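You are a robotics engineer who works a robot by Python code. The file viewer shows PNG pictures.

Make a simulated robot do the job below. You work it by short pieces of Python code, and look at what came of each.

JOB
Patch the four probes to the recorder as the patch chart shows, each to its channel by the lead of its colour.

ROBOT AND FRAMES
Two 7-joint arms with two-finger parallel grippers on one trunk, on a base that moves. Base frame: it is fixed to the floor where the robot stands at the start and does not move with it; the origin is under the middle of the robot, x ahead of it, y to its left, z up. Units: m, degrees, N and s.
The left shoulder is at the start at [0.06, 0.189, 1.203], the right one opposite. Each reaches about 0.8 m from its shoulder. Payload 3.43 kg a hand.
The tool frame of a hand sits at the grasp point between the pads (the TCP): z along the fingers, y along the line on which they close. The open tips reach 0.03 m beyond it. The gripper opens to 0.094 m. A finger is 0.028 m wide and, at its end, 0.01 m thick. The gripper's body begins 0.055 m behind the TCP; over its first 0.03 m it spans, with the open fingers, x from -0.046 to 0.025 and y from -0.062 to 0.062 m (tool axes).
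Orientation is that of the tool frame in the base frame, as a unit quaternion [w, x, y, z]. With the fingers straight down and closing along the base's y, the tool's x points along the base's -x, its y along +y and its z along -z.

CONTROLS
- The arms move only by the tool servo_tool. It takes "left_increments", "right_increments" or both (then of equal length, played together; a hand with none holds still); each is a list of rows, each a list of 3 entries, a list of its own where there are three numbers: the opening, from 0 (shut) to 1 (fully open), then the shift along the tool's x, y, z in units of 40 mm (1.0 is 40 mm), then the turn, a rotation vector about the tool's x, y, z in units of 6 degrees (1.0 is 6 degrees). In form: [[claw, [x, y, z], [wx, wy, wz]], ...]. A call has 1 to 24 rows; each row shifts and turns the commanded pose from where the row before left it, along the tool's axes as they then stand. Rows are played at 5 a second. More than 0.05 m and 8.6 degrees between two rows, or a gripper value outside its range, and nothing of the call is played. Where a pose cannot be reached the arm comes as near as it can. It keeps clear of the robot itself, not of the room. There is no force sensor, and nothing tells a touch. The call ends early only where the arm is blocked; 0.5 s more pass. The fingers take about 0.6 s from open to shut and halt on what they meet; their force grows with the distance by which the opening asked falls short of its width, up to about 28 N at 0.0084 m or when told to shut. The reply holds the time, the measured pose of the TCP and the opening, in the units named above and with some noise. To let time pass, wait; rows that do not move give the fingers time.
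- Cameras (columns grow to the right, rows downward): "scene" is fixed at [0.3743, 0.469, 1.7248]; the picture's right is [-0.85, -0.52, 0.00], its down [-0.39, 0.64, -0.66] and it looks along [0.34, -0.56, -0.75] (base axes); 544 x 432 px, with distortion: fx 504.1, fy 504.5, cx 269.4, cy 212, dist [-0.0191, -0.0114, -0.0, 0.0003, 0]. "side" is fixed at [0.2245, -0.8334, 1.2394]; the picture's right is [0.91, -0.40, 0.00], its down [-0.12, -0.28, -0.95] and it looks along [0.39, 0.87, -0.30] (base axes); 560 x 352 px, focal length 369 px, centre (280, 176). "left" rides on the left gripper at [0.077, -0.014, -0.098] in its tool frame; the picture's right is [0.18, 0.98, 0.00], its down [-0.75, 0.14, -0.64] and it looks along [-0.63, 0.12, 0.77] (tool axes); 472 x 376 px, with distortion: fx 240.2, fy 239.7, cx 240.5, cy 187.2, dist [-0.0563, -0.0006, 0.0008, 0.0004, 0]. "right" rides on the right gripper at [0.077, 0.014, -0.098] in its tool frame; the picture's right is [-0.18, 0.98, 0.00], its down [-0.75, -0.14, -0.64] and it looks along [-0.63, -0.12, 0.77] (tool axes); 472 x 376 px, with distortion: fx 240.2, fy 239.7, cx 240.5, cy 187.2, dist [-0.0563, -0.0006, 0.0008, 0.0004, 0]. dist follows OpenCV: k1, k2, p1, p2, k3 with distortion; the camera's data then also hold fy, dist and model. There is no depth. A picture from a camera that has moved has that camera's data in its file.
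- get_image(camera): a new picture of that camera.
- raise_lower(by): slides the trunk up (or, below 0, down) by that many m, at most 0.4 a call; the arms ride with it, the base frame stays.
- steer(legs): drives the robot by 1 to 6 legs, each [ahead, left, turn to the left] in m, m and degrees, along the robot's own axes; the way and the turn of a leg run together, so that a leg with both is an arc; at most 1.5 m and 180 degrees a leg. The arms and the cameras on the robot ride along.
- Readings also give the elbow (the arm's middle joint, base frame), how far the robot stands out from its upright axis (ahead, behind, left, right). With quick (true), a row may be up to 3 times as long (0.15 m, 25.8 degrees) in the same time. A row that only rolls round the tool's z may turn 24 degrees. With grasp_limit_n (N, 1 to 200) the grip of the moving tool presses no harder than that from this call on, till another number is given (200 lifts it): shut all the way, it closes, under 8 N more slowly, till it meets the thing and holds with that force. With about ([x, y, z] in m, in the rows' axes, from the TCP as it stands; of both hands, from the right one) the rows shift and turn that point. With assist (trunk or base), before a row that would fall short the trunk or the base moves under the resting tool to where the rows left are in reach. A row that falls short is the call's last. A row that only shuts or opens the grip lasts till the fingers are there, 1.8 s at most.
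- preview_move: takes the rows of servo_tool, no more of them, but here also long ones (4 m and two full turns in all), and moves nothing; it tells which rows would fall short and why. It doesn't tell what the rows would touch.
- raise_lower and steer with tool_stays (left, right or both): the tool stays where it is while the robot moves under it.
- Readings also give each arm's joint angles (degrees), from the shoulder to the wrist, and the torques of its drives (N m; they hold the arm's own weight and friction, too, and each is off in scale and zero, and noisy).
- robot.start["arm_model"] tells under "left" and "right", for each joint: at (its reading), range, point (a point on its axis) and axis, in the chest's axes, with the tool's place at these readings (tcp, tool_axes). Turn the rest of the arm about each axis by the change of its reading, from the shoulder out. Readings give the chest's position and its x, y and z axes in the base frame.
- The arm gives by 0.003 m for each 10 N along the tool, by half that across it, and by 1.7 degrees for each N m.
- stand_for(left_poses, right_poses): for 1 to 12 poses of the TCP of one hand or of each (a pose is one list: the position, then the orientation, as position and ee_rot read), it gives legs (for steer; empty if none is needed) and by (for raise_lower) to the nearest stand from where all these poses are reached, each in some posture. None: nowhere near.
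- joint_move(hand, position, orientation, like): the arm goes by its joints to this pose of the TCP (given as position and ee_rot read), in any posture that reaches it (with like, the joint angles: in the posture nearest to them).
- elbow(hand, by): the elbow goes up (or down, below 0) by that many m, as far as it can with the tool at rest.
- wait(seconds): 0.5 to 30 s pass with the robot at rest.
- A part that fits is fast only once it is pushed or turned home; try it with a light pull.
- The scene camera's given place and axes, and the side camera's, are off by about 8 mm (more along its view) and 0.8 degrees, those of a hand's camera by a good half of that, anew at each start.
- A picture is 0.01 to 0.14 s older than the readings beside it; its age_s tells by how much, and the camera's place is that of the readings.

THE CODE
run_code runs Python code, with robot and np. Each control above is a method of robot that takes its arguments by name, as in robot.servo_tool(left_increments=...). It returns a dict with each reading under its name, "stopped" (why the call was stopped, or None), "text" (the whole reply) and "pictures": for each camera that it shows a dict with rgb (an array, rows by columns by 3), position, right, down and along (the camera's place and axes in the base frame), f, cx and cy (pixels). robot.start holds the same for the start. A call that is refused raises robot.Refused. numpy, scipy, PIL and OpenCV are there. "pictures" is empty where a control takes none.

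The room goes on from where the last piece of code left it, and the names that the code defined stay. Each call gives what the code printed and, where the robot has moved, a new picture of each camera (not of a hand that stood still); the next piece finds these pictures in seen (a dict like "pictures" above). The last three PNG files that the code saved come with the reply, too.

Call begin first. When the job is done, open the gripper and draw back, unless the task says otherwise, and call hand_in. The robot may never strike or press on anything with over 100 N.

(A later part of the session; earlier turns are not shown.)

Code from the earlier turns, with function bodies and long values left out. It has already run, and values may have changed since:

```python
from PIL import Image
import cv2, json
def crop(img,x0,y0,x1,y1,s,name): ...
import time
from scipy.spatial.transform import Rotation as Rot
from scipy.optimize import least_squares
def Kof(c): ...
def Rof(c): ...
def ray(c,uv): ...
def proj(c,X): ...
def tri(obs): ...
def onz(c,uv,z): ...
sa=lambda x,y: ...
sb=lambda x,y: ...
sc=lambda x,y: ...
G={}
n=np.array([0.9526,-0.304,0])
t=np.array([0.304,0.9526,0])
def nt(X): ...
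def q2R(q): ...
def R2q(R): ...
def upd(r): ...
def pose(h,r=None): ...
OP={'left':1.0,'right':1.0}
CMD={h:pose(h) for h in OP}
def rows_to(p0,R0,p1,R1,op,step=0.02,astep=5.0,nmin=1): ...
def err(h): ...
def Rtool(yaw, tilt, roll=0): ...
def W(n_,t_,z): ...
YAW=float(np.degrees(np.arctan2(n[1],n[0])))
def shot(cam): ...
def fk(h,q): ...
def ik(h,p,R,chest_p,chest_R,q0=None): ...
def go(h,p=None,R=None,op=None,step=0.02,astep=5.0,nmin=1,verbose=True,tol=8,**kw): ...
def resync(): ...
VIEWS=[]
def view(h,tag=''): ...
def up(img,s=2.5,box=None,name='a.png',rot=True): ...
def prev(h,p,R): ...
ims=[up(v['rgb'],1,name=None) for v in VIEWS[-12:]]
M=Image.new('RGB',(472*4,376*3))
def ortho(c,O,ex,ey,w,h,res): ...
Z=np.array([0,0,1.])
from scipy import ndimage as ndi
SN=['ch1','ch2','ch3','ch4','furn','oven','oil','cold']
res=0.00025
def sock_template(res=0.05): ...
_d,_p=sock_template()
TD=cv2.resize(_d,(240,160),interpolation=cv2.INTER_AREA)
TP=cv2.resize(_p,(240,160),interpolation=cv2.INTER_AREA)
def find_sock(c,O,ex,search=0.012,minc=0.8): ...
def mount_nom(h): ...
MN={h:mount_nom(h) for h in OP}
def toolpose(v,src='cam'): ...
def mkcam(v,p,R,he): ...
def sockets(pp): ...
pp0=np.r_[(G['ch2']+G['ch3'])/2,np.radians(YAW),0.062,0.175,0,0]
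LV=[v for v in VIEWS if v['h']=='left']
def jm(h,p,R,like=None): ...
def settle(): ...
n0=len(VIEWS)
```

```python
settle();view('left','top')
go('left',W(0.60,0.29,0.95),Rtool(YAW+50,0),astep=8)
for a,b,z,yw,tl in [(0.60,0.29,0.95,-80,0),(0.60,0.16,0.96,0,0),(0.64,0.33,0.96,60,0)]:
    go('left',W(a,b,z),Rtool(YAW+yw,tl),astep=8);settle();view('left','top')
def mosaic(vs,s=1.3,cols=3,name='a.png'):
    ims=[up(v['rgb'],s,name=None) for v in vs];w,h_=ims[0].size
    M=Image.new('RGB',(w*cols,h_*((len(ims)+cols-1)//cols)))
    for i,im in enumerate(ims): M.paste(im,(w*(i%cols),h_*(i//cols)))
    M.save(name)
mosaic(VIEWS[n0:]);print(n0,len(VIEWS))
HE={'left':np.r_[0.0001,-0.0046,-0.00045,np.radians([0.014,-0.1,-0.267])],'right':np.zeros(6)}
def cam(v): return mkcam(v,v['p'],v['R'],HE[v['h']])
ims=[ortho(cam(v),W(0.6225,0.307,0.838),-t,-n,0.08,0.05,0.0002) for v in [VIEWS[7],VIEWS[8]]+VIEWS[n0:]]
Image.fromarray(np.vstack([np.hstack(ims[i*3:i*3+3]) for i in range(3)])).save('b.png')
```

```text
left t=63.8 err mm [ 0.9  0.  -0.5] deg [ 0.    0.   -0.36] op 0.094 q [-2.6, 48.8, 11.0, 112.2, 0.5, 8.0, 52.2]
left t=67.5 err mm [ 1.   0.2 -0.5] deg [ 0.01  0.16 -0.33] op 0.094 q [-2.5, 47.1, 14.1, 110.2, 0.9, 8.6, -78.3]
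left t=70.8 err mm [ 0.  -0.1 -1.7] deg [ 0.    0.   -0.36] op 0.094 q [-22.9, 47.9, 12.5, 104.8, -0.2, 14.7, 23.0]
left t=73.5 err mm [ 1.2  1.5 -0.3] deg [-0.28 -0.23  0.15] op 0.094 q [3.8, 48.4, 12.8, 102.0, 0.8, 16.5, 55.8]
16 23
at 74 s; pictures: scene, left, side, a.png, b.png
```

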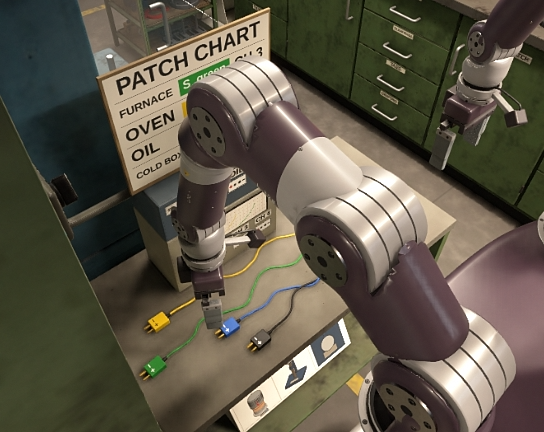

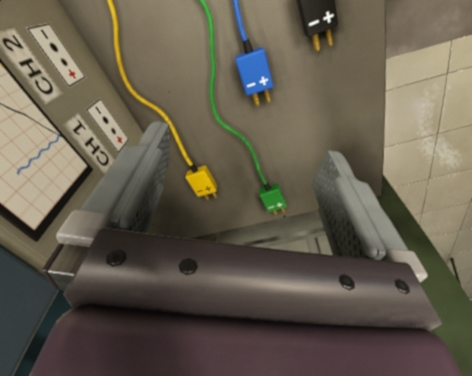

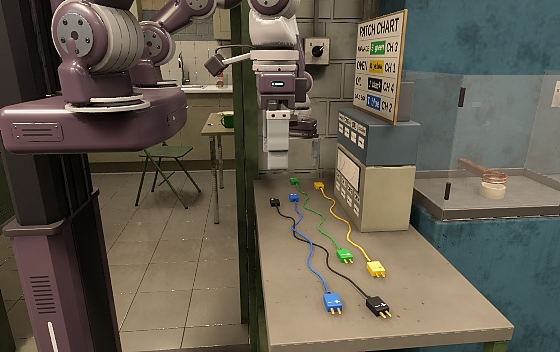

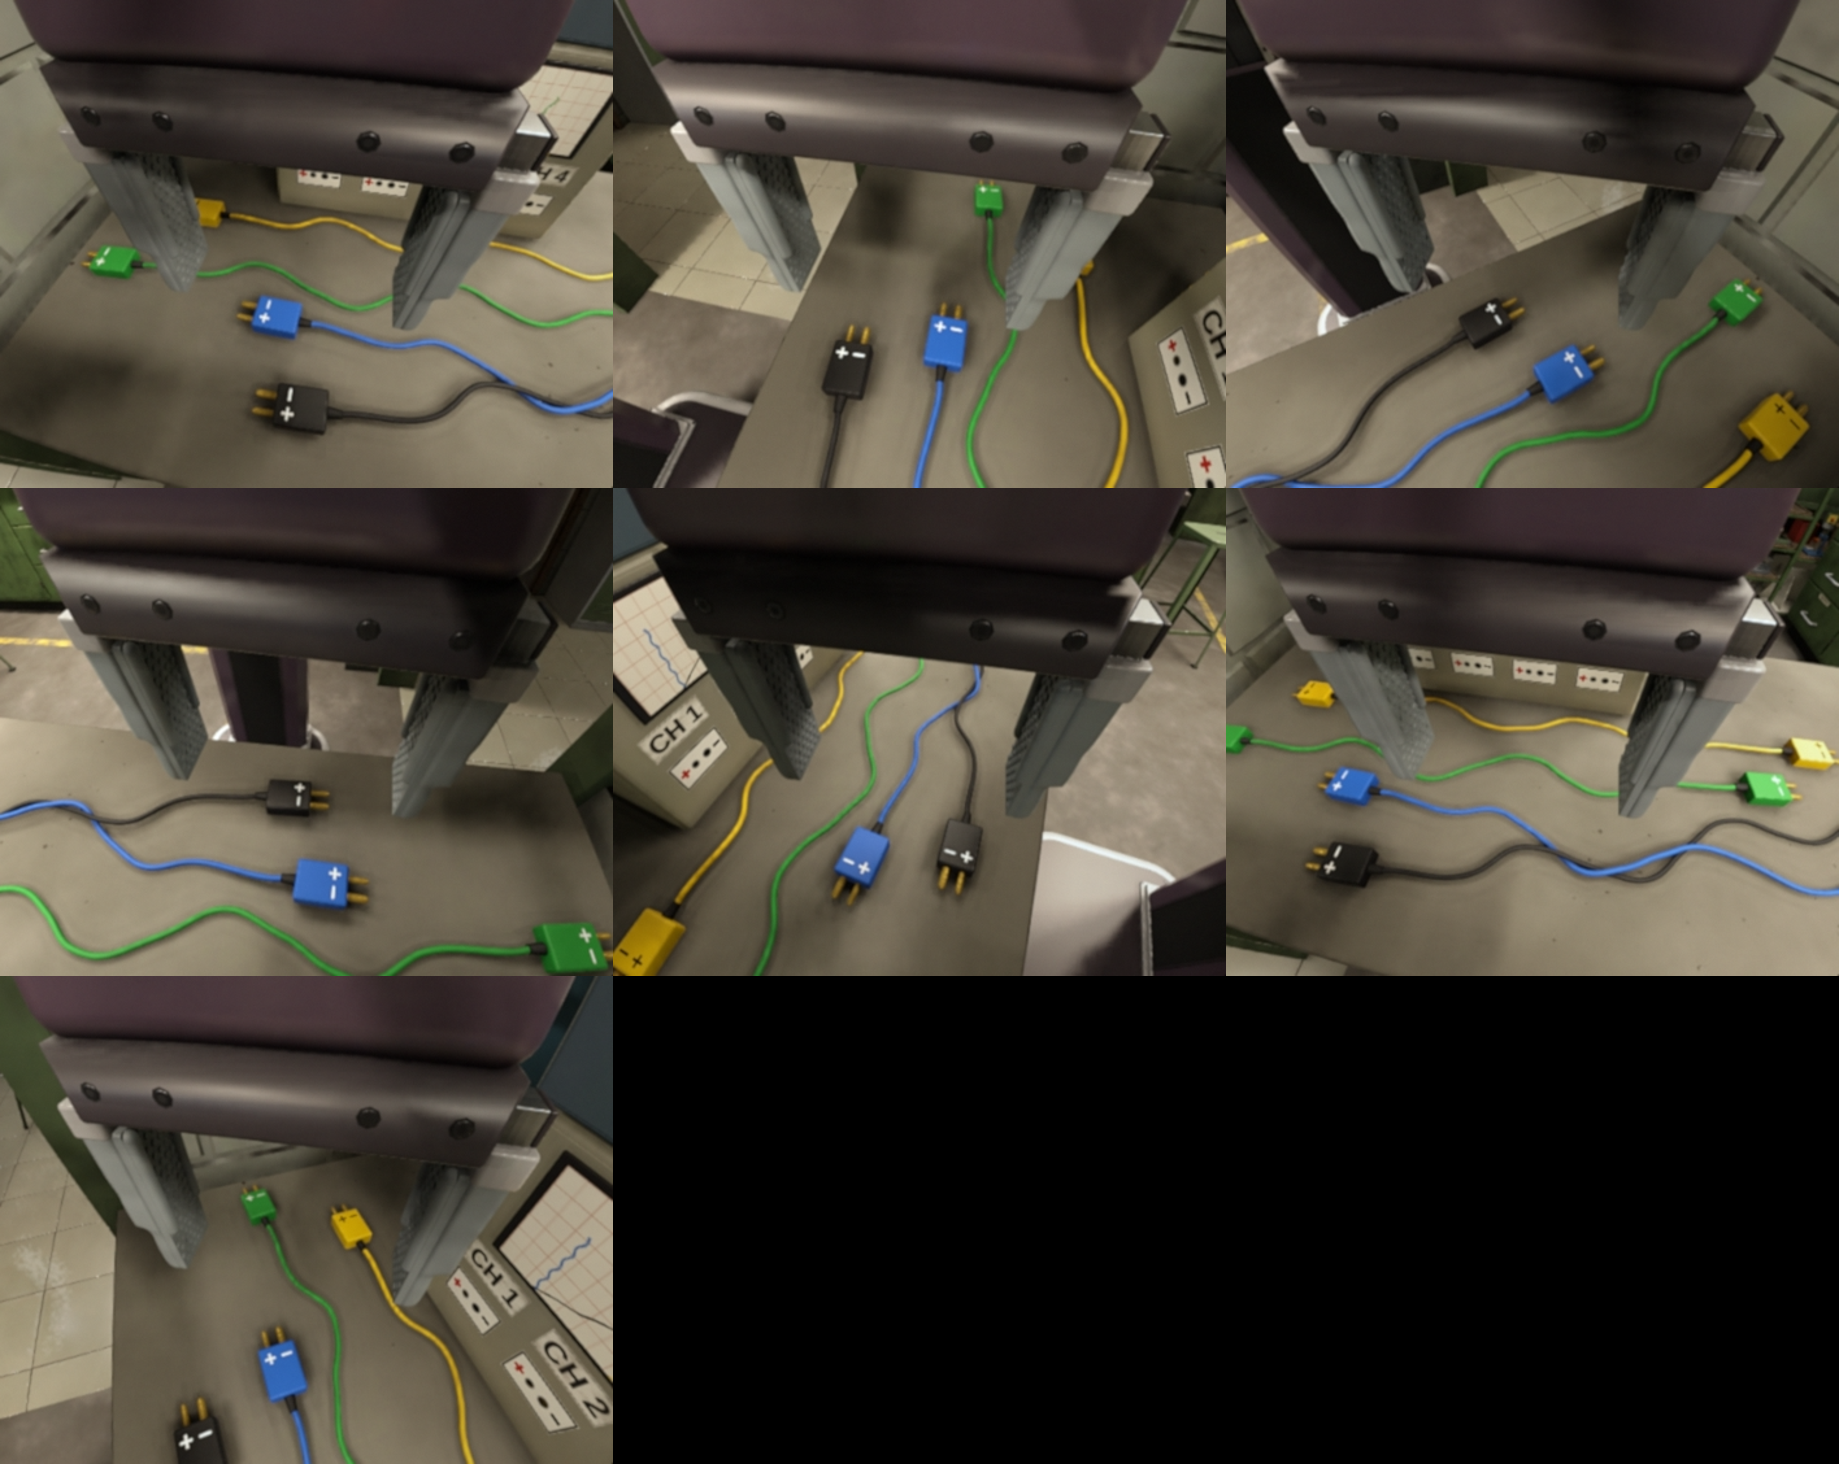

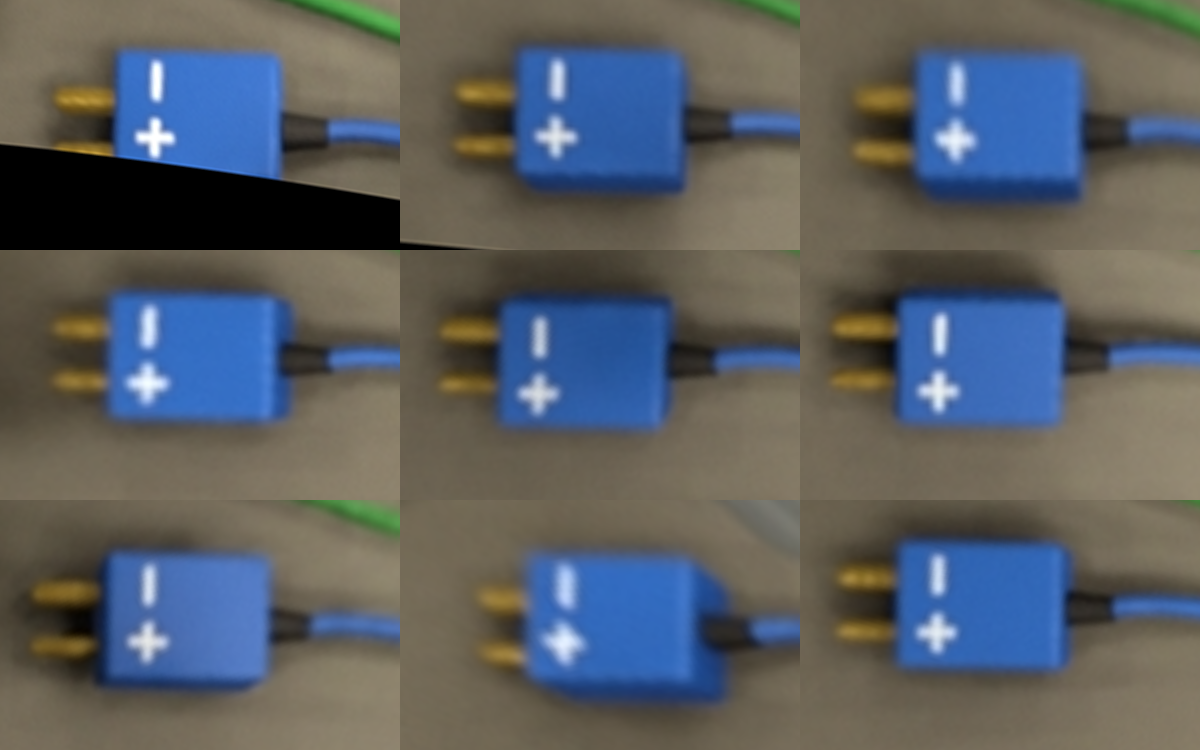

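```python
def mark_template(res=0.05):
    xs=np.arange(-20,20,res)+res/2
    X,Y=np.meshgrid(xs,xs)   # X: to the plug's right (minus side), Y: toward the cable; origin between the marks
    d=((abs(X+7.2)<3.9)&(abs(Y)<1.0))|((abs(X+7.2)<1.0)&(abs(Y)<3.9))|((abs(X-7.2)<3.9)&(abs(Y)<1.0))
    return cv2.resize(d.astype(np.float32),(160,160),interpolation=cv2.INTER_AREA)
TM=mark_template()
def find_marks(c,O,yaw,col,search=0.006):
    # O approx centre between marks, yaw: heading of pins (rad)
    uv=proj(c,O)[0];H,Wd=c['rgb'].shape[:2]
    if (O-c['position'])@c['along']<0.03 or not(12<uv[0]<Wd-12 and 12<uv[1]<H-12): return None
    u=np.array([np.cos(yaw),np.sin(yaw),0]);ex=np.cross(u,Z);ey=-u
    def ch(o):
        o=o.astype(np.float32)
        return -o[...,0] if col=='yel' else (o[...,0] if col=='blu' else o[...,2] if col=='grn' else o[...,1])
    w,h=0.024+2*search,0.012+2*search
    o=ch(ortho(c,O,ex,ey,w,h,res))
    T=ndi.gaussian_filter(TM,4)[56:104,32:128]
    m=cv2.matchTemplate(o,T,cv2.TM_CCOEFF_NORMED);_,mx,_,loc=cv2.minMaxLoc(m)
    if mx<0.5: return None
    O1=O+ex*((loc[0]+48)*res-w/2)+ey*((loc[1]+24)*res-h/2)
    o=ch(ortho(c,O1,ex,ey,0.0225,0.011,res)).astype(float)
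    yy,xx=np.mgrid[0:o.shape[0],0:o.shape[1]].astype(float);xx-=(o.shape[1]-1)/2;yy-=(o.shape[0]-1)/2
    def model(p):
        p=p-[10,10,0,0,1]
        B=ndi.gaussian_filter(TM,(abs(p[3]),abs(p[2])))
        x1=xx-p[0];y1=yy-p[1];ca,sa_=np.cos(p[4]),np.sin(p[4])
        D=ndi.map_coordinates(B,[-sa_*x1+ca*y1+79.5,ca*x1+sa_*y1+79.5],order=1)
        A=np.stack([np.ones_like(D),xx/70,yy/28,D],-1).reshape(-1,4)
        return A@np.linalg.lstsq(A,o.ravel(),rcond=None)[0]-o.ravel()
    s=least_squares(model,[10,10,3,3,1],diff_step=2e-3,x_scale=[1,1,1,1,.02],max_nfev=20)
    p=s.x-[10,10,0,0,1];qual=1-np.var(s.fun)/np.var(o)
    O2=O1+ex*p[0]*res+ey*p[1]*res
    return proj(c,O2)[0],qual,mx,yaw-p[4],O2
PL0={'bluL':(W(0.622,0.3165,0.837),90),'blkL':(W(0.562,0.286,0.837),90),'grnL':(W(0.645,0.468,0.837),90),'yelL':(W(0.72,0.412,0.837),90),'grnR':(W(0.681,-0.05,0.837),-90),'yelR':(W(0.7286,-0.108,0.837),-90)}
for i,v in enumerate(VIEWS):
    if v['h']!='left': continue
    v['mk']={};c=cam(v)
    if i>=n0:
        for k in SN[:4]:
            f=find_sock(c,sockets(np.r_[0.783,-0.0343,0.8665,-0.3119,0.0618,0.1744,0,0])[0][k],-t,search=0.005)
            v.setdefault('obs',{})
            if f is not None and f[1]>0.93 and f[2]>0.85: v['obs'][k]=f[0]
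    print(i,list(v['obs']),end=' ')
    for k,(O,yw) in PL0.items():
        f=find_marks(c,O,np.radians(YAW+yw),k[:3],0.008)
        if f is not None and f[1]>0.8:
            v['mk'][k]=f[0];print(k,round(f[1],2),round(np.degrees(f[3])-YAW,1),nt(f[4])[:2],end='; ')
    print()
```

```text
0 ['ch1', 'ch2'] bluL 0.86 88.1 [0.6261 0.3159]; grnL 0.84 94.1 [0.6483 0.4698]; yelL 0.85 90.9 [0.7238 0.4145]; grnR 0.83 -87.5 [ 0.6844 -0.0479]; 
2 ['ch1', 'ch2', 'ch3', 'ch4', 'furn', 'oven'] yelL 0.83 90.6 [0.7237 0.414 ]; 
3 ['ch1', 'ch2'] 
4 ['ch1', 'ch2', 'ch4'] 
5 ['ch2', 'ch3'] 
6 ['ch3', 'ch4'] 
7 ['ch2', 'ch3'] 
8 ['ch1', 'ch2'] yelL 0.83 91.8 [0.7245 0.4143]; 
9 ['ch1', 'ch2', 'ch3'] 
10 ['ch1', 'ch2', 'ch3'] 
11 ['ch1', 'ch2', 'ch3', 'ch4'] 
12 ['ch1', 'ch2', 'ch3'] yelL 0.82 92.3 [0.7245 0.415 ]; 
13 ['ch1', 'ch2', 'ch3', 'ch4', 'furn', 'oven', 'cold'] yelL 0.83 91.7 [0.7248 0.4149]; 
14 ['ch1', 'ch2', 'ch3', 'ch4', 'furn', 'oven', 'oil'] 
15 ['ch1', 'ch2', 'ch3', 'ch4', 'furn', 'oven', 'oil'] yelL 0.84 89.8 [0.7242 0.4139]; 
16 [] 
17 ['ch1'] grnL 0.84 94.3 [0.6506 0.4709]; 
18 [] 
19 [] 
20 ['ch1'] 
21 ['ch2', 'ch3', 'ch4'] 
22 ['ch1', 'ch2'] grnL 0.8 94.8 [0.65   0.4731]; yelL 0.8 92.0 [0.7256 0.4182];
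at 74 s; pictures: none, as the robot has not moved
```

```python
u=t;ex=np.cross(u,Z)
ims=[]
for i,k in [(8,'bluL'),(17,'bluL'),(19,'bluL'),(17,'blkL'),(18,'yelL'),(19,'grnL')]:
    o=ortho(cam(VIEWS[i]),PL0[k][0]-t*0.005,ex,-u,0.04,0.06,0.0001);ims.append(o)
im=np.vstack([np.hstack(ims[:3]),np.hstack(ims[3:])])
Image.fromarray(im).save('a.png')
```

```text
at 74 s; pictures: a.png
```

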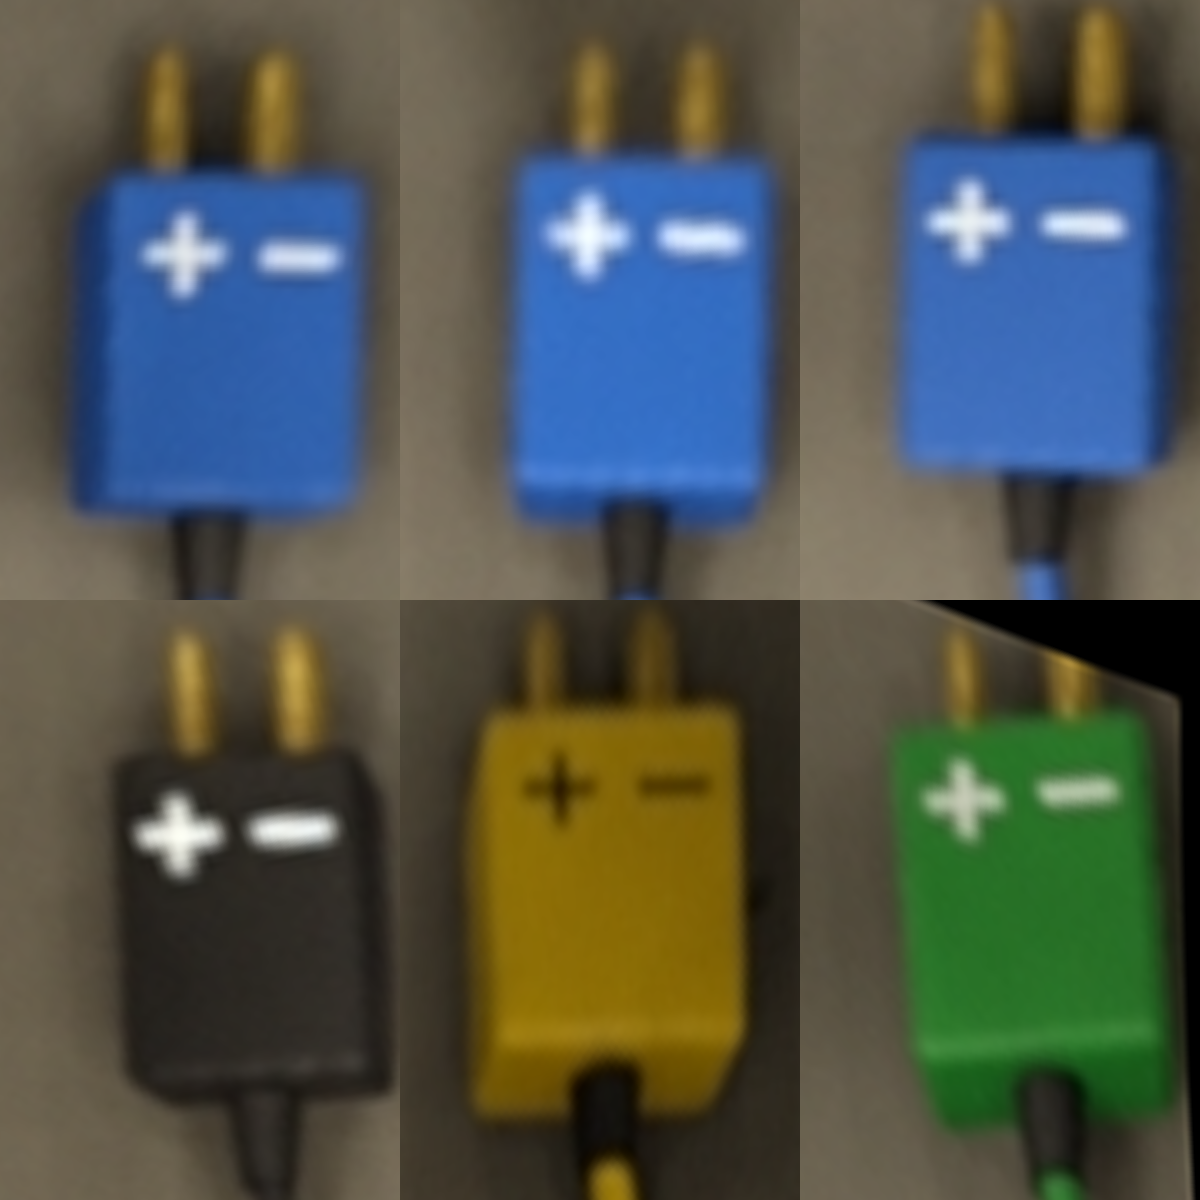

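```python
def mark_template(res=0.05):
    xs=np.arange(-20,20,res)+res/2
    X,Y=np.meshgrid(xs,xs);a=5.6;L=3.8;w=0.9
    d=((abs(X+a)<L)&(abs(Y)<w))|((abs(X+a)<w)&(abs(Y)<L))|((abs(X-a)<L)&(abs(Y)<w))
    return cv2.resize(d.astype(np.float32),(160,160),interpolation=cv2.INTER_AREA)
TM=mark_template()
def lin(o): return (np.asarray(o,np.float32)/255)**2.2
def find_marks(c,O,yaw,col,search=0.006):
    uv=proj(c,O)[0];H,Wd=c['rgb'].shape[:2]
    if (O-c['position'])@c['along']<0.03 or not(12<uv[0]<Wd-12 and 12<uv[1]<H-12): return None
    u=np.array([np.cos(yaw),np.sin(yaw),0]);ex=np.cross(u,Z);ey=-u
    def ch(o):
        y=lin(o)@np.array([.3,.59,.11],np.float32)
        return -y if col=='yel' else y
    w,h=0.023+2*search,0.012+2*search
    o=ch(ortho(c,O,ex,ey,w,h,res))
    T=ndi.gaussian_filter(TM,4)[56:104,34:126]
    m=cv2.matchTemplate(o,T,cv2.TM_CCOEFF_NORMED);_,mx,_,loc=cv2.minMaxLoc(m)
    if mx<0.5: return None
    O1=O+ex*((loc[0]+46)*res-w/2)+ey*((loc[1]+24)*res-h/2)
    o=ch(ortho(c,O1,ex,ey,0.021,0.011,res)).astype(float)
    yy,xx=np.mgrid[0:o.shape[0],0:o.shape[1]].astype(float);xx-=(o.shape[1]-1)/2;yy-=(o.shape[0]-1)/2
    def model(p):
        p=p-[10,10,0,0,1,0]
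        B=ndi.gaussian_filter(TM,(abs(p[3]),abs(p[2])))
        x1=(xx-p[0])/p[5];y1=(yy-p[1])/p[5];ca,sa_=np.cos(p[4]),np.sin(p[4])
        D=ndi.map_coordinates(B,[-sa_*x1+ca*y1+79.5,ca*x1+sa_*y1+79.5],order=1)
        A=np.stack([np.ones_like(D),xx/70,yy/28,D],-1).reshape(-1,4)
        return (A@np.linalg.lstsq(A,o.ravel(),rcond=None)[0]-o.ravel())/o.std()
    s=least_squares(model,[10,10,3,3,1,1],diff_step=2e-3,x_scale=[1,1,1,1,.02,.02],max_nfev=20)
    p=s.x-[10,10,0,0,1,0];qual=1-np.var(s.fun)
    O2=O1+ex*p[0]*res+ey*p[1]*res
    return proj(c,O2)[0],qual,mx,yaw-p[4],O2,p[5]
for i,v in enumerate(VIEWS):
    if v['h']!='left': continue
    v['mk']={};c=cam(v)
    print(i,end=' ')
    for k,(O,yw) in PL0.items():
        f=find_marks(c,O+n*0.003,np.radians(YAW+yw),k[:3],0.007)
        if f is not None and f[1]>0.88:
            v['mk'][k]=f[0];print(k,round(f[1],2),round(np.degrees(f[3])-YAW,1),nt(f[4])[:2],round(f[5],3),end='; ')
    print()
from scipy.sparse import lil_matrix
def BA(vs,src='read',sp=0.0006,sr=0.0015,spx=0.15,fixhe=False,verbose=True):
    keys=sorted({k for v in vs for k in v.get('mk',{})});hs=['left','right']
    def unpack(x):
        he={'left':x[:6],'right':x[6:12]};pp=x[12:20];zt=x[20];m=x[21:21+2*len(keys)].reshape(-1,2);d=x[21+2*len(keys):].reshape(-1,6)
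        return he,pp,{k:np.r_[m[i],zt] for i,k in enumerate(keys)},d
    def f(x,parts=False):
        he,pp,M,d=unpack(x);S,_,_=sockets(pp);out=[]
        for v,dd in zip(vs,d):
            if src=='avg':
                p1,R1=toolpose(v,'cam');p=(p1+v['p'])/2;R=Rot.from_matrix([R1,v['R']]).mean().as_matrix()
            else: p,R=toolpose(v,src)
            c=mkcam(v,p+dd[:3],Rot.from_rotvec(dd[3:]).as_matrix()@R,he[v['h']])
            X=[S[k] for k in v.get('obs',{})]+[M[k] for k in v.get('mk',{})]
            if X: out+=list((proj(c,np.array(X))-np.array(list(v.get('obs',{}).values())+list(v.get('mk',{}).values()))).ravel())
        if parts: return np.array(out)
        return np.r_[np.array(out)/spx,(d/np.r_[[sp]*3,[sr]*3]).ravel(),x[:12]/np.tile(np.r_[[0.003]*3,[0.006]*3],2),pp[6:8]/0.0003]
    x0=np.r_[HE['left'],HE['right'],0.783,-0.0343,0.8665,-0.3119,0.0618,0.1744,0,0,0.837,np.array([PL0[k][0][:2] for k in keys]).ravel(),np.zeros(6*len(vs))]
    s=least_squares(f,x0,loss='soft_l1',f_scale=2,x_scale=0.001,max_nfev=15)
    he,pp,M,d=unpack(s.x);sd=np.sqrt(np.diag(np.linalg.inv(s.jac.T@s.jac)))
    if verbose:
        print(src,'cost',round(s.cost,1),'px rms',np.sqrt(np.mean(f(s.x,True)**2)).round(3),'pose rms',np.round(d[:,:3].std(0)*1000,2),np.round(np.degrees(d[:,3:].std(0)),2))
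        for j,h in enumerate(hs): print(' he',h,np.round(he[h][:3]*1000,2),np.round(np.degrees(he[h][3:]),2),'+-',np.round(sd[6*j:6*j+3]*1000,2))
        print(' pp',pp,np.degrees(pp[3]),'+-',np.round(sd[12:15]*1000,2),'ztop',s.x[20])
    return he,pp,M,d
LV=[v for v in VIEWS if v['h']=='left']
for src in ['read','cam','avg','cmd']: out=BA(LV,src)
```

```text
0 bluL 0.98 88.0 [0.6249 0.3159] 0.992; blkL 0.99 92.8 [0.5639 0.2857] 0.958; grnL 0.98 93.6 [0.6475 0.4697] 1.003; yelL 0.94 90.5 [0.7228 0.4145] 1.054; grnR 0.97 -85.6 [ 0.6853 -0.0479] 1.01; 
2 grnL 0.98 93.8 [0.6476 0.4695] 0.996; yelL 0.96 89.9 [0.7225 0.4139] 1.013; 
3 bluL 0.99 88.3 [0.6268 0.3161] 0.996; yelL 0.94 91.8 [0.7243 0.414 ] 1.027; 
4 yelL 0.94 90.4 [0.7222 0.4135] 1.019; 
5 
6 
7 bluL 0.99 88.5 [0.626 0.316] 1.006; yelL 0.94 90.4 [0.7235 0.4144] 1.004; 
8 bluL 0.99 88.4 [0.6261 0.3159] 1.006; grnL 0.98 93.9 [0.6484 0.4694] 0.995; yelL 0.97 91.5 [0.7233 0.4143] 1.01; 
9 bluL 0.99 88.2 [0.6258 0.3145] 0.993; blkL 0.93 92.8 [0.5654 0.285 ] 0.981; grnL 0.92 91.0 [0.6487 0.4661] 1.024; 
10 bluL 0.98 88.0 [0.6254 0.3159] 0.999; blkL 0.98 92.8 [0.5648 0.286 ] 1.0; 
11 bluL 0.98 88.3 [0.6256 0.3172] 1.0; yelL 0.93 91.4 [0.7235 0.4154] 1.034; 
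12 bluL 0.99 88.6 [0.6257 0.3166] 0.998; yelL 0.97 91.3 [0.7232 0.4149] 1.001; 
13 yelL 0.97 91.1 [0.7236 0.4148] 1.014; 
14 yelL 0.98 91.1 [0.7233 0.4157] 0.98; grnR 0.98 -85.6 [ 0.686  -0.0472] 0.972; yelR 0.89 -90.9 [ 0.734  -0.1029] 1.023; 
15 bluL 0.99 88.8 [0.6251 0.3152] 0.998; grnL 0.98 94.4 [0.6473 0.4688] 0.987; yelL 0.95 88.7 [0.7231 0.4136] 1.054; 
16 bluL 0.99 88.5 [0.6254 0.3159] 0.984; blkL 0.98 92.8 [0.5652 0.2859] 0.998; grnL 0.98 93.9 [0.6474 0.4684] 0.978; 
17 bluL 0.99 88.4 [0.6264 0.3178] 0.994; blkL 0.99 92.5 [0.5654 0.2877] 1.0; grnL 0.98 93.5 [0.6493 0.4708] 1.007; 
18 bluL 0.99 88.5 [0.624  0.3194] 0.992; blkL 0.99 92.5 [0.5635 0.2892] 0.991; grnL 0.99 94.1 [0.6465 0.4729] 1.001; yelL 0.98 91.3 [0.7215 0.4182] 1.001; 
19 bluL 0.99 88.6 [0.6245 0.3191] 1.009; blkL 0.97 92.7 [0.5638 0.2888] 1.003; grnL 0.99 94.2 [0.647  0.4734] 1.0; 
20 bluL 0.99 88.5 [0.6249 0.317 ] 0.998; blkL 0.99 92.7 [0.564  0.2868] 0.999; yelL 0.97 91.0 [0.723 0.416] 0.981; 
21 bluL 0.98 88.3 [0.6249 0.3147] 0.985; blkL 0.97 92.6 [0.5648 0.285 ] 0.983; yelL 0.94 90.6 [0.7215 0.4119] 0.998; grnR 0.97 -85.6 [ 0.6855 -0.0457] 0.996; 
22 bluL 0.99 88.8 [0.6266 0.3197] 1.005; blkL 0.99 92.6 [0.5657 0.2895] 1.007; grnL 0.98 94.1 [0.6489 0.473 ] 1.0; yelL 0.97 91.7 [0.7242 0.4181] 0.996; 
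read cost 118.7 px rms 0.187 pose rms [0.74 0.63 0.52] [0.02 0.01 0.02]
 he left [ 1.84 -4.18 -0.86] [-0.06 -0.1  -0.17] +- [0.38 0.37 0.81]
 he right [-0. -0.  0.] [-0. -0. -0.] +- [3. 3. 3.]
 pp [ 0.7815 -0.0333  0.8668 -0.3123  0.0617  0.1744  0.0003  0.0001] -17.89246147354929 +- [0.42 0.36 0.87] ztop 0.8364649382128675
cam cost 92.1 px rms 0.112 pose rms [0.61 0.77 0.66] [0.02 0.01 0.02]
 he left [ 2.4  -4.07 -1.28] [-0.1  -0.14 -0.16] +- [0.35 0.33 0.78]
 he right [ 0. -0.  0.] [-0.  0.  0.] +- [3. 3. 3.]
 pp [ 0.7809 -0.034   0.8663 -0.3126  0.0619  0.1749  0.0001  0.0003] -17.90926145760496 +- [0.39 0.32 0.84] ztop 0.8359522353315804
avg cost 38.7 px rms 0.059 pose rms [0.5  0.4  0.36] [0.02 0.01 0.03]
 he left [ 2.61 -4.19 -1.05] [-0.17 -0.12 -0.16] +- [0.33 0.32 0.76]
 he right [ 0. -0. -0.] [0. 0. 0.] +- [3. 3. 3.]
 pp [ 0.7816 -0.0337  0.8662 -0.3134  0.0619  0.1749  0.0001  0.0002] -17.958305452661115 +- [0.38 0.31 0.82] ztop 0.835673741871547
cmd cost 241.0 px rms 0.242 pose rms [0.86 0.93 0.96] [0.04 0.02 0.03]
 he left [ 2.17 -4.34 -2.01] [-0.05 -0.09 -0.15] +- [0.38 0.38 0.87]
 he right [ 0.  0. -0.] [-0.  0.  0.] +- [3. 3. 3.]
 pp [ 0.7819 -0.0337  0.8669 -0.3122  0.0618  0.1747 -0.0002 -0.0001] -17.886752024661746 +- [0.46 0.39 0.97] ztop 0.8363371685724518
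at 74 s; pictures: none, as the robot has not moved
```

```python
he,PP,MK,_=BA(LV,'avg',verbose=False);HE['left']=he['left']
def avgpose(v):
    p1,R1=toolpose(v,'cam');return (p1+v['p'])/2,Rot.from_matrix([R1,v['R']]).mean().as_matrix()
def cam(v): return mkcam(v,*avgpose(v),HE[v['h']])
def toolcam(v): return mkcam(v,np.zeros(3),np.eye(3),HE[v['h']])
SK,n,t=sockets(PP);YAW=float(np.degrees(PP[3]))
print({k:nt(x) for k,x in SK.items()},{k:nt(x) for k,x in MK.items()})
go('left',W(0.56,0.35,1.06),Rtool(YAW+20,5),astep=8)
n1=len(VIEWS)
go('right',W(0.60,-0.12,1.0),Rtool(YAW,0))
for a,b,z,yw,tl in [(0.63,-0.13,0.96,0,0),(0.66,-0.11,0.94,-90,0),(0.66,-0.12,0.95,-140,0),(0.66,-0.12,0.95,-30,10),(0.66,-0.12,0.95,90,0),(0.66,0.0,0.92,60,25),(0.66,0.10,0.92,30,25),(0.67,0.13,0.91,0,28),(0.62,0.08,1.0,10,30),(0.66,0.12,1.08,10,25),(0.65,0.04,1.08,45,28)]:
    go('right',W(a,b,z),Rtool(YAW+yw,tl),astep=7);settle();view('right','cal')
mosaic(VIEWS[n1:],1,4)
```

```text
{'ch1': array([0.7539, 0.3018, 0.8662]), 'ch2': array([0.7539, 0.2399, 0.8662]), 'ch3': array([0.7539, 0.178 , 0.8662]), 'ch4': array([0.7539, 0.116 , 0.8662]), 'furn': array([0.754 , 0.302 , 1.0411]), 'oven': array([0.754 , 0.2401, 1.0411]), 'oil': array([0.754 , 0.1782, 1.0411]), 'cold': array([0.754 , 0.1162, 1.0411])} {'blkL': array([0.5615, 0.2893, 0.8357]), 'bluL': array([0.6226, 0.3199, 0.8357]), 'grnL': array([0.645 , 0.4747, 0.8357]), 'grnR': array([ 0.6842, -0.0451,  0.8357]), 'yelL': array([0.7209, 0.4195, 0.8357]), 'yelR': array([ 0.7331, -0.1012,  0.8357])}
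left t=75.8 err mm [ 0.9  1.1 -1.6] deg [ 0.05 -0.16 -0.43] op 0.094 q [7.0, 23.0, 14.4, 126.9, -5.6, 10.5, 18.0]
right t=78.3 err mm [-2.1 -0.4  1.2] deg [ 0.02  0.11 -0.1 ] op 0.0941 q [8.6, 46.6, -2.4, 121.9, -0.1, 13.8, -8.4]
right t=79.5 err mm [-2.1 -1.1  1.8] deg [ 0.02  0.11 -0.1 ] op 0.0941 q [9.4, 55.5, -2.3, 112.1, -0.1, 14.8, -9.2]
right t=83.0 err mm [-1.6  0.4  1.5] deg [-0.09 -0.07 -0.11] op 0.0941 q [5.8, 59.9, -1.0, 103.1, -0.4, 17.7, 84.6]
right t=85.4 err mm [-2.2 -0.7  2.2] deg [-0.09 -0.13  0.11] op 0.0941 q [7.2, 57.7, 0.1, 103.1, -0.1, 18.9, 132.7]
right t=89.6 err mm [-2.  -1.2  1.8] deg [0.21 0.12 0.24] op 0.0941 q [5.3, 53.5, 5.1, 108.1, -42.5, 5.8, 66.3]
right t=94.1 err mm [-2.3 -0.3  2. ] deg [0.  0.  0.3] op 0.0941 q [7.2, 61.8, -7.9, 107.4, 0.0, 18.5, -97.6]
right t=96.5 err mm [-2.1 -1.1  2.8] deg [ 0.1   0.18 -0.01] op 0.0941 q [1.2, 61.5, 4.1, 108.1, 104.9, 22.6, -165.0]
right t=99.3 err mm [-4.   1.4  0.9] deg [0.   0.14 0.08] op 0.0941 q [-20.7, 42.2, 38.8, 88.5, 164.0, 14.7, -173.1]
right t=103.0 err mm [-2.   1.4  2.6] deg [-0.01  0.35 -0.32] op 0.0941 q [-31.9, 31.9, 69.1, 54.7, 91.4, -14.3, -62.4]
right t=105.3 err mm [-2.4  0.2  1.4] deg [0.27 0.01 0.31] op 0.0941 q [-25.8, -6.4, 90.8, 69.2, 71.4, -7.9, -57.7]
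right t=107.8 err mm [-1.6  1.   4.1] deg [-0.17 -0.22  0.17] op 0.0941 q [-28.5, 31.1, 11.2, 111.8, 102.4, -8.0, -86.0]
right t=110.2 err mm [-3.5 -1.4  3. ] deg [-0.01  0.12  0.15] op 0.0941 q [-6.8, 7.6, 48.1, 96.2, 72.4, 17.8, -106.6]
at 111 s; pictures: scene, right, left, side, a.png
```

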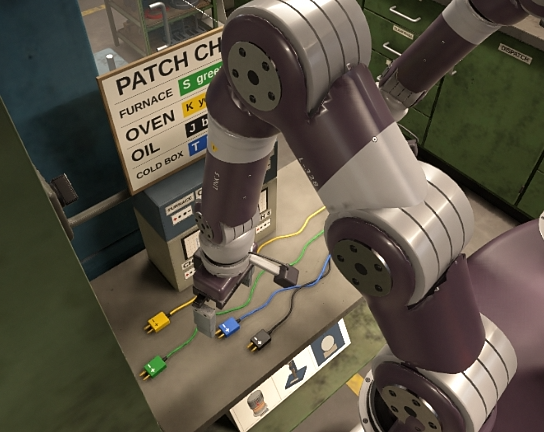

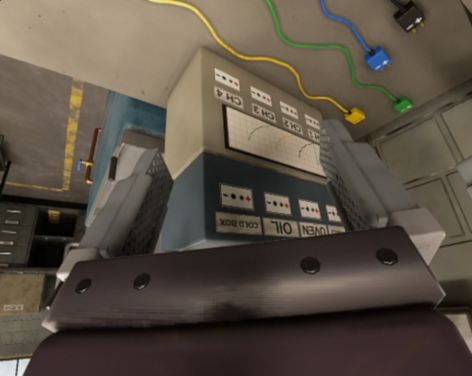

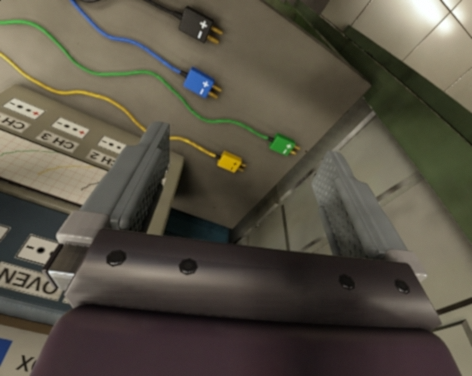

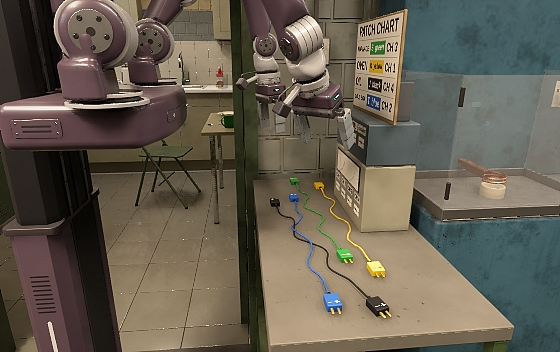

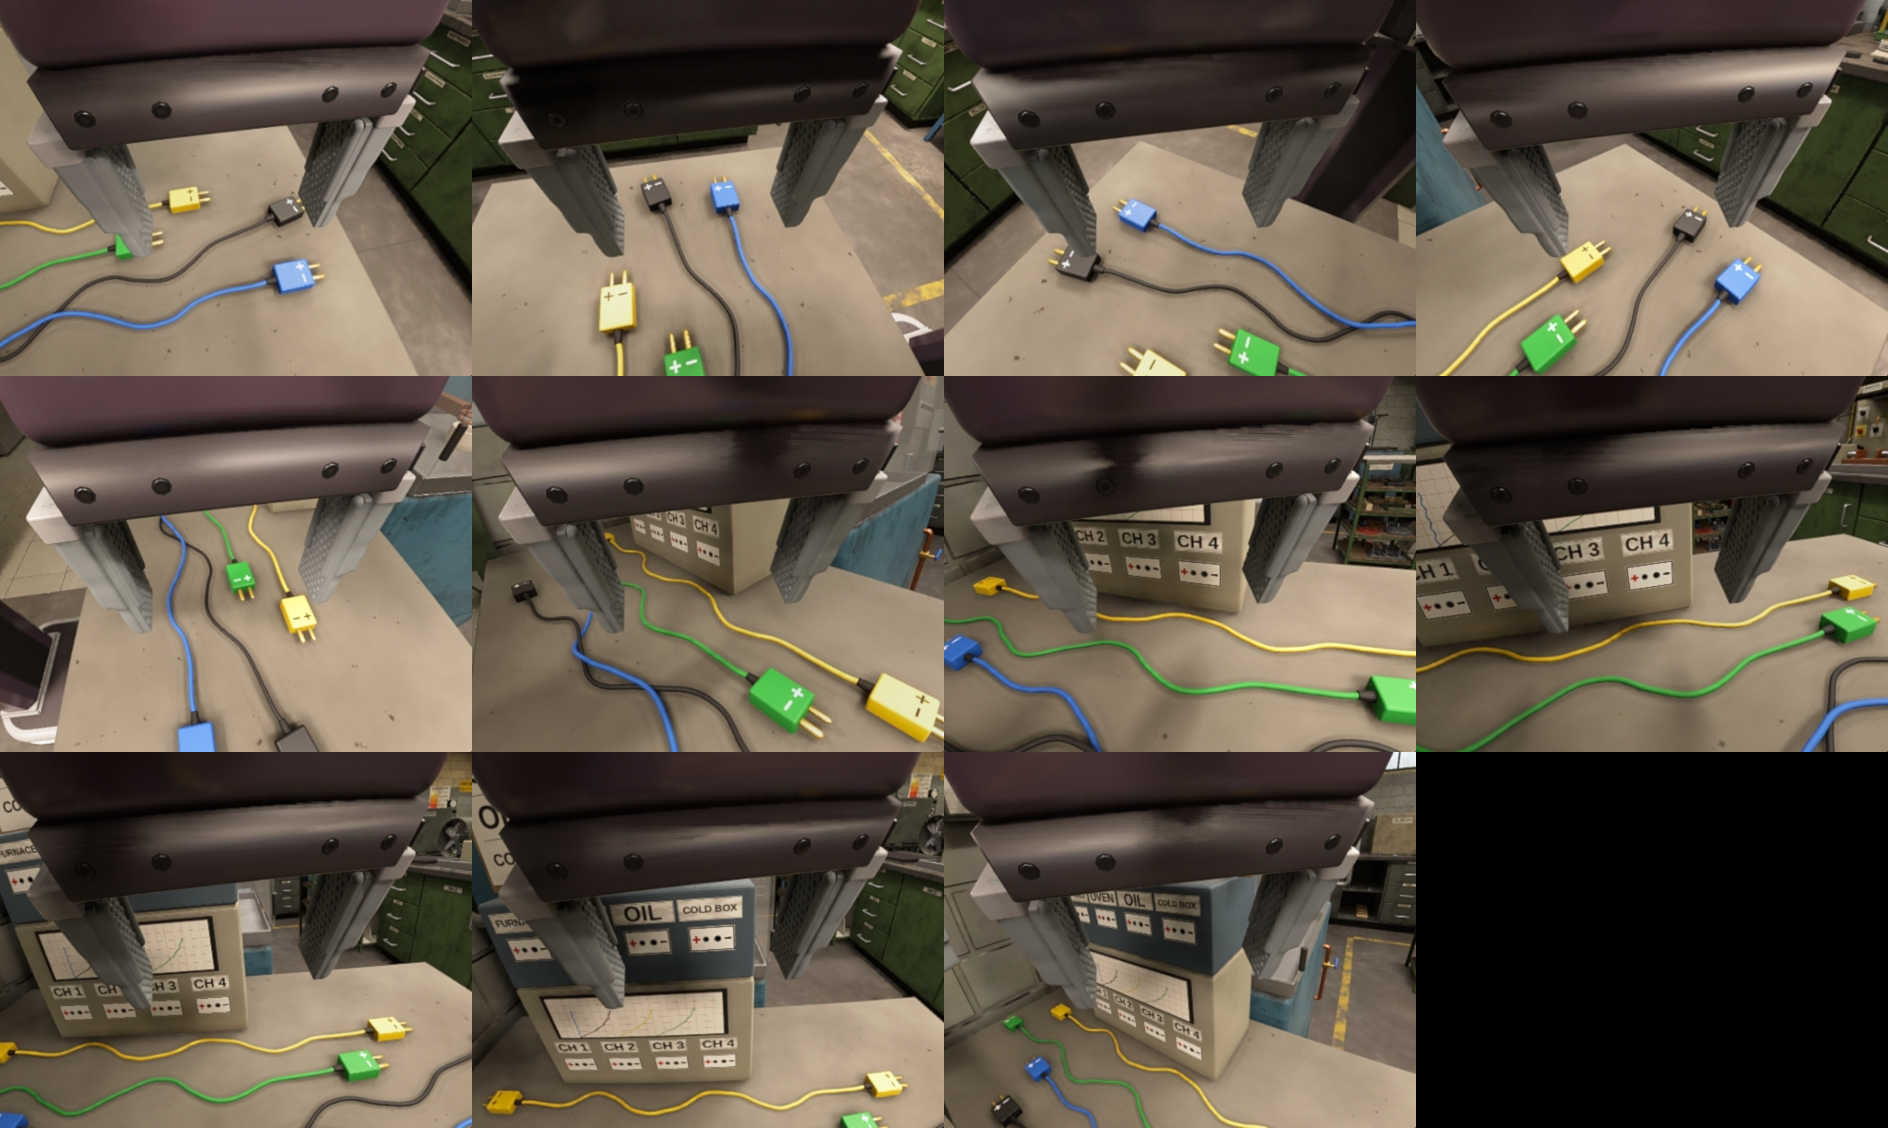

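```python
PL0={k:(x,90 if k[3]=='L' else -90) for k,x in MK.items()}
PL0['bluR']=(W(0.620,-0.196,0.8357),-90);PL0['blkR']=(W(0.696,-0.215,0.8357),-100)
for i,v in enumerate(VIEWS):
    if v['h']!='right': continue
    v['mk']={};v['obs']={};c=cam(v)
    print(i,end=' ')
    for k in SN:
        f=find_sock(c,SK[k],-t,search=0.009)
        if f is not None and f[1]>0.93 and f[2]>0.85: v['obs'][k]=f[0]
    print(list(v['obs']),end=' ')
    for k,(O,yw) in PL0.items():
        f=find_marks(c,O,np.radians(YAW+yw),k[:3],0.01)
        if f is not None and f[1]>0.9 and abs(f[5]-1)<0.06:
            v['mk'][k]=f[0];print(k,round(f[1],2),round(np.degrees(f[3])-YAW,1),nt(f[4])[:2],round(f[5],3),end='; ')
    print()
t0=time.time()
HE,PP,MK,DD=BA(VIEWS,'avg',spx=0.1);print(time.time()-t0)
SK,n,t=sockets(PP);YAW=float(np.degrees(PP[3]))
print({k:nt(x) for k,x in SK.items()},{k:nt(x) for k,x in MK.items()})
for h in OP: print(h,np.mean([d[:3] for v,d in zip(VIEWS,DD) if v['h']==h],0)*1000)
for v,d in zip(VIEWS,DD):
    p,R=avgpose(v);v['pb']=p+d[:3];v['Rb']=Rot.from_rotvec(d[3:]).as_matrix()@R
def camb(v): return mkcam(v,v['pb'],v['Rb'],HE[v['h']])
def draw(im,c,pts,s,box=(0,0),col=(255,0,0),closed=False):
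    uv=(proj(c,np.array(pts))-box+0.5)*s-0.5
    cv2.polylines(im,[np.round(uv*16).astype(np.int32)],closed,col,1,cv2.LINE_AA,4)
def zoom(v,box,s):
    x0,y0,x1,y1=box;return cv2.resize(np.ascontiguousarray(v['rgb'][y0:y1,x0:x1]),None,fx=s,fy=s,interpolation=cv2.INTER_CUBIC)
ims=[]
for v in [VIEWS[17],VIEWS[24]]:
    im=zoom(v,(90,100,410,260),5);c=toolcam(v)
    for y in (-0.047,0.047):
        draw(im,c,[[0.014,y,-0.01],[0.014,y,0.03],[-0.014,y,0.03],[-0.014,y,-0.01]],5,(90,100))
    ims.append(im)
Image.fromarray(np.vstack(ims)).save('a.png')
```

```text
1 ['ch4'] yelR 0.97 -92.4 [ 0.7359 -0.1026] 0.94; bluR 0.97 -89.7 [ 0.6224 -0.1991] 1.022; 
23 [] yelR 0.97 -89.3 [ 0.735 -0.103] 0.999; bluR 0.98 -90.4 [ 0.6214 -0.1995] 1.021; 
24 [] yelR 0.96 -89.1 [ 0.732  -0.1025] 1.007; bluR 0.97 -90.2 [ 0.6182 -0.1993] 1.03; 
25 [] grnR 0.99 -86.2 [ 0.6844 -0.0452] 1.023; bluR 0.98 -89.9 [ 0.6192 -0.1988] 1.038; 
26 [] grnR 0.99 -85.8 [ 0.6848 -0.046 ] 1.029; yelR 0.97 -89.4 [ 0.7331 -0.1028] 1.007; bluR 0.98 -90.4 [ 0.6201 -0.199 ] 1.029; blkR 0.97 -76.0 [ 0.6963 -0.2166] 1.029; 
27 [] grnR 0.98 -86.0 [ 0.6854 -0.0447] 1.013; yelR 0.97 -88.6 [ 0.7336 -0.1016] 0.998; 
28 ['ch3', 'ch4'] blkL 0.91 92.8 [0.5629 0.2943] 1.009; grnR 0.99 -86.1 [ 0.6851 -0.0455] 1.031; yelR 0.95 -89.1 [ 0.7333 -0.1023] 0.981; 
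29 ['ch3'] 
30 ['ch1', 'ch4'] grnR 0.95 -86.3 [ 0.6854 -0.0472] 1.005; 
31 ['ch1', 'ch2', 'ch3', 'ch4'] grnR 0.97 -86.5 [ 0.6839 -0.0454] 1.032; yelR 0.91 -89.8 [ 0.7321 -0.1021] 1.009; 
32 ['ch1', 'ch2', 'ch3', 'ch4', 'furn', 'oil', 'cold'] yelL 0.97 90.8 [0.7242 0.4213] 1.018; yelR 0.94 -89.4 [ 0.7336 -0.1025] 1.011; 
33 ['ch3', 'ch4', 'oven', 'oil', 'cold'] blkL 0.98 92.4 [0.5633 0.2906] 0.997; bluL 0.99 88.3 [0.6249 0.3212] 1.015; grnL 0.97 94.7 [0.6483 0.4779] 1.026; 
avg cost 48.9 px rms 0.039 pose rms [0.37 0.37 0.38] [0.01 0.01 0.03]
 he left [ 2.76 -4.07 -0.81] [-0.23 -0.13 -0.13] +- [0.24 0.22 0.59]
 he right [-0.07  0.51  0.95] [ 0.13  0.09 -0.16] +- [0.32 0.3  0.6 ]
 pp [ 0.7822 -0.0336  0.8659 -0.3147  0.062   0.1751 -0.0001  0.0001] -18.032818647671146 +- [0.22 0.19 0.58] ztop 0.8352178666928544
51.63018822669983
{'ch1': array([0.7542, 0.3032, 0.8659]), 'ch2': array([0.7542, 0.2412, 0.8659]), 'ch3': array([0.7542, 0.1792, 0.8659]), 'ch4': array([0.7542, 0.1172, 0.8659]), 'furn': array([0.7541, 0.3033, 1.041 ]), 'oven': array([0.7541, 0.2413, 1.041 ]), 'oil': array([0.7541, 0.1793, 1.041 ]), 'cold': array([0.7541, 0.1173, 1.041 ])} {'blkL': array([0.5615, 0.2905, 0.8352]), 'blkR': array([ 0.6968, -0.2144,  0.8352]), 'bluL': array([0.6227, 0.3211, 0.8352]), 'bluR': array([ 0.6207, -0.1972,  0.8352]), 'grnL': array([0.645 , 0.4764, 0.8352]), 'grnR': array([ 0.6846, -0.0442,  0.8352]), 'yelL': array([0.7211, 0.4211, 0.8352]), 'yelR': array([ 0.7332, -0.1006,  0.8352])}
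left [-0.0328 -0.0538  0.037 ]
right [-0.0161  0.1109 -0.0091]
at 111 s; pictures: a.png
```

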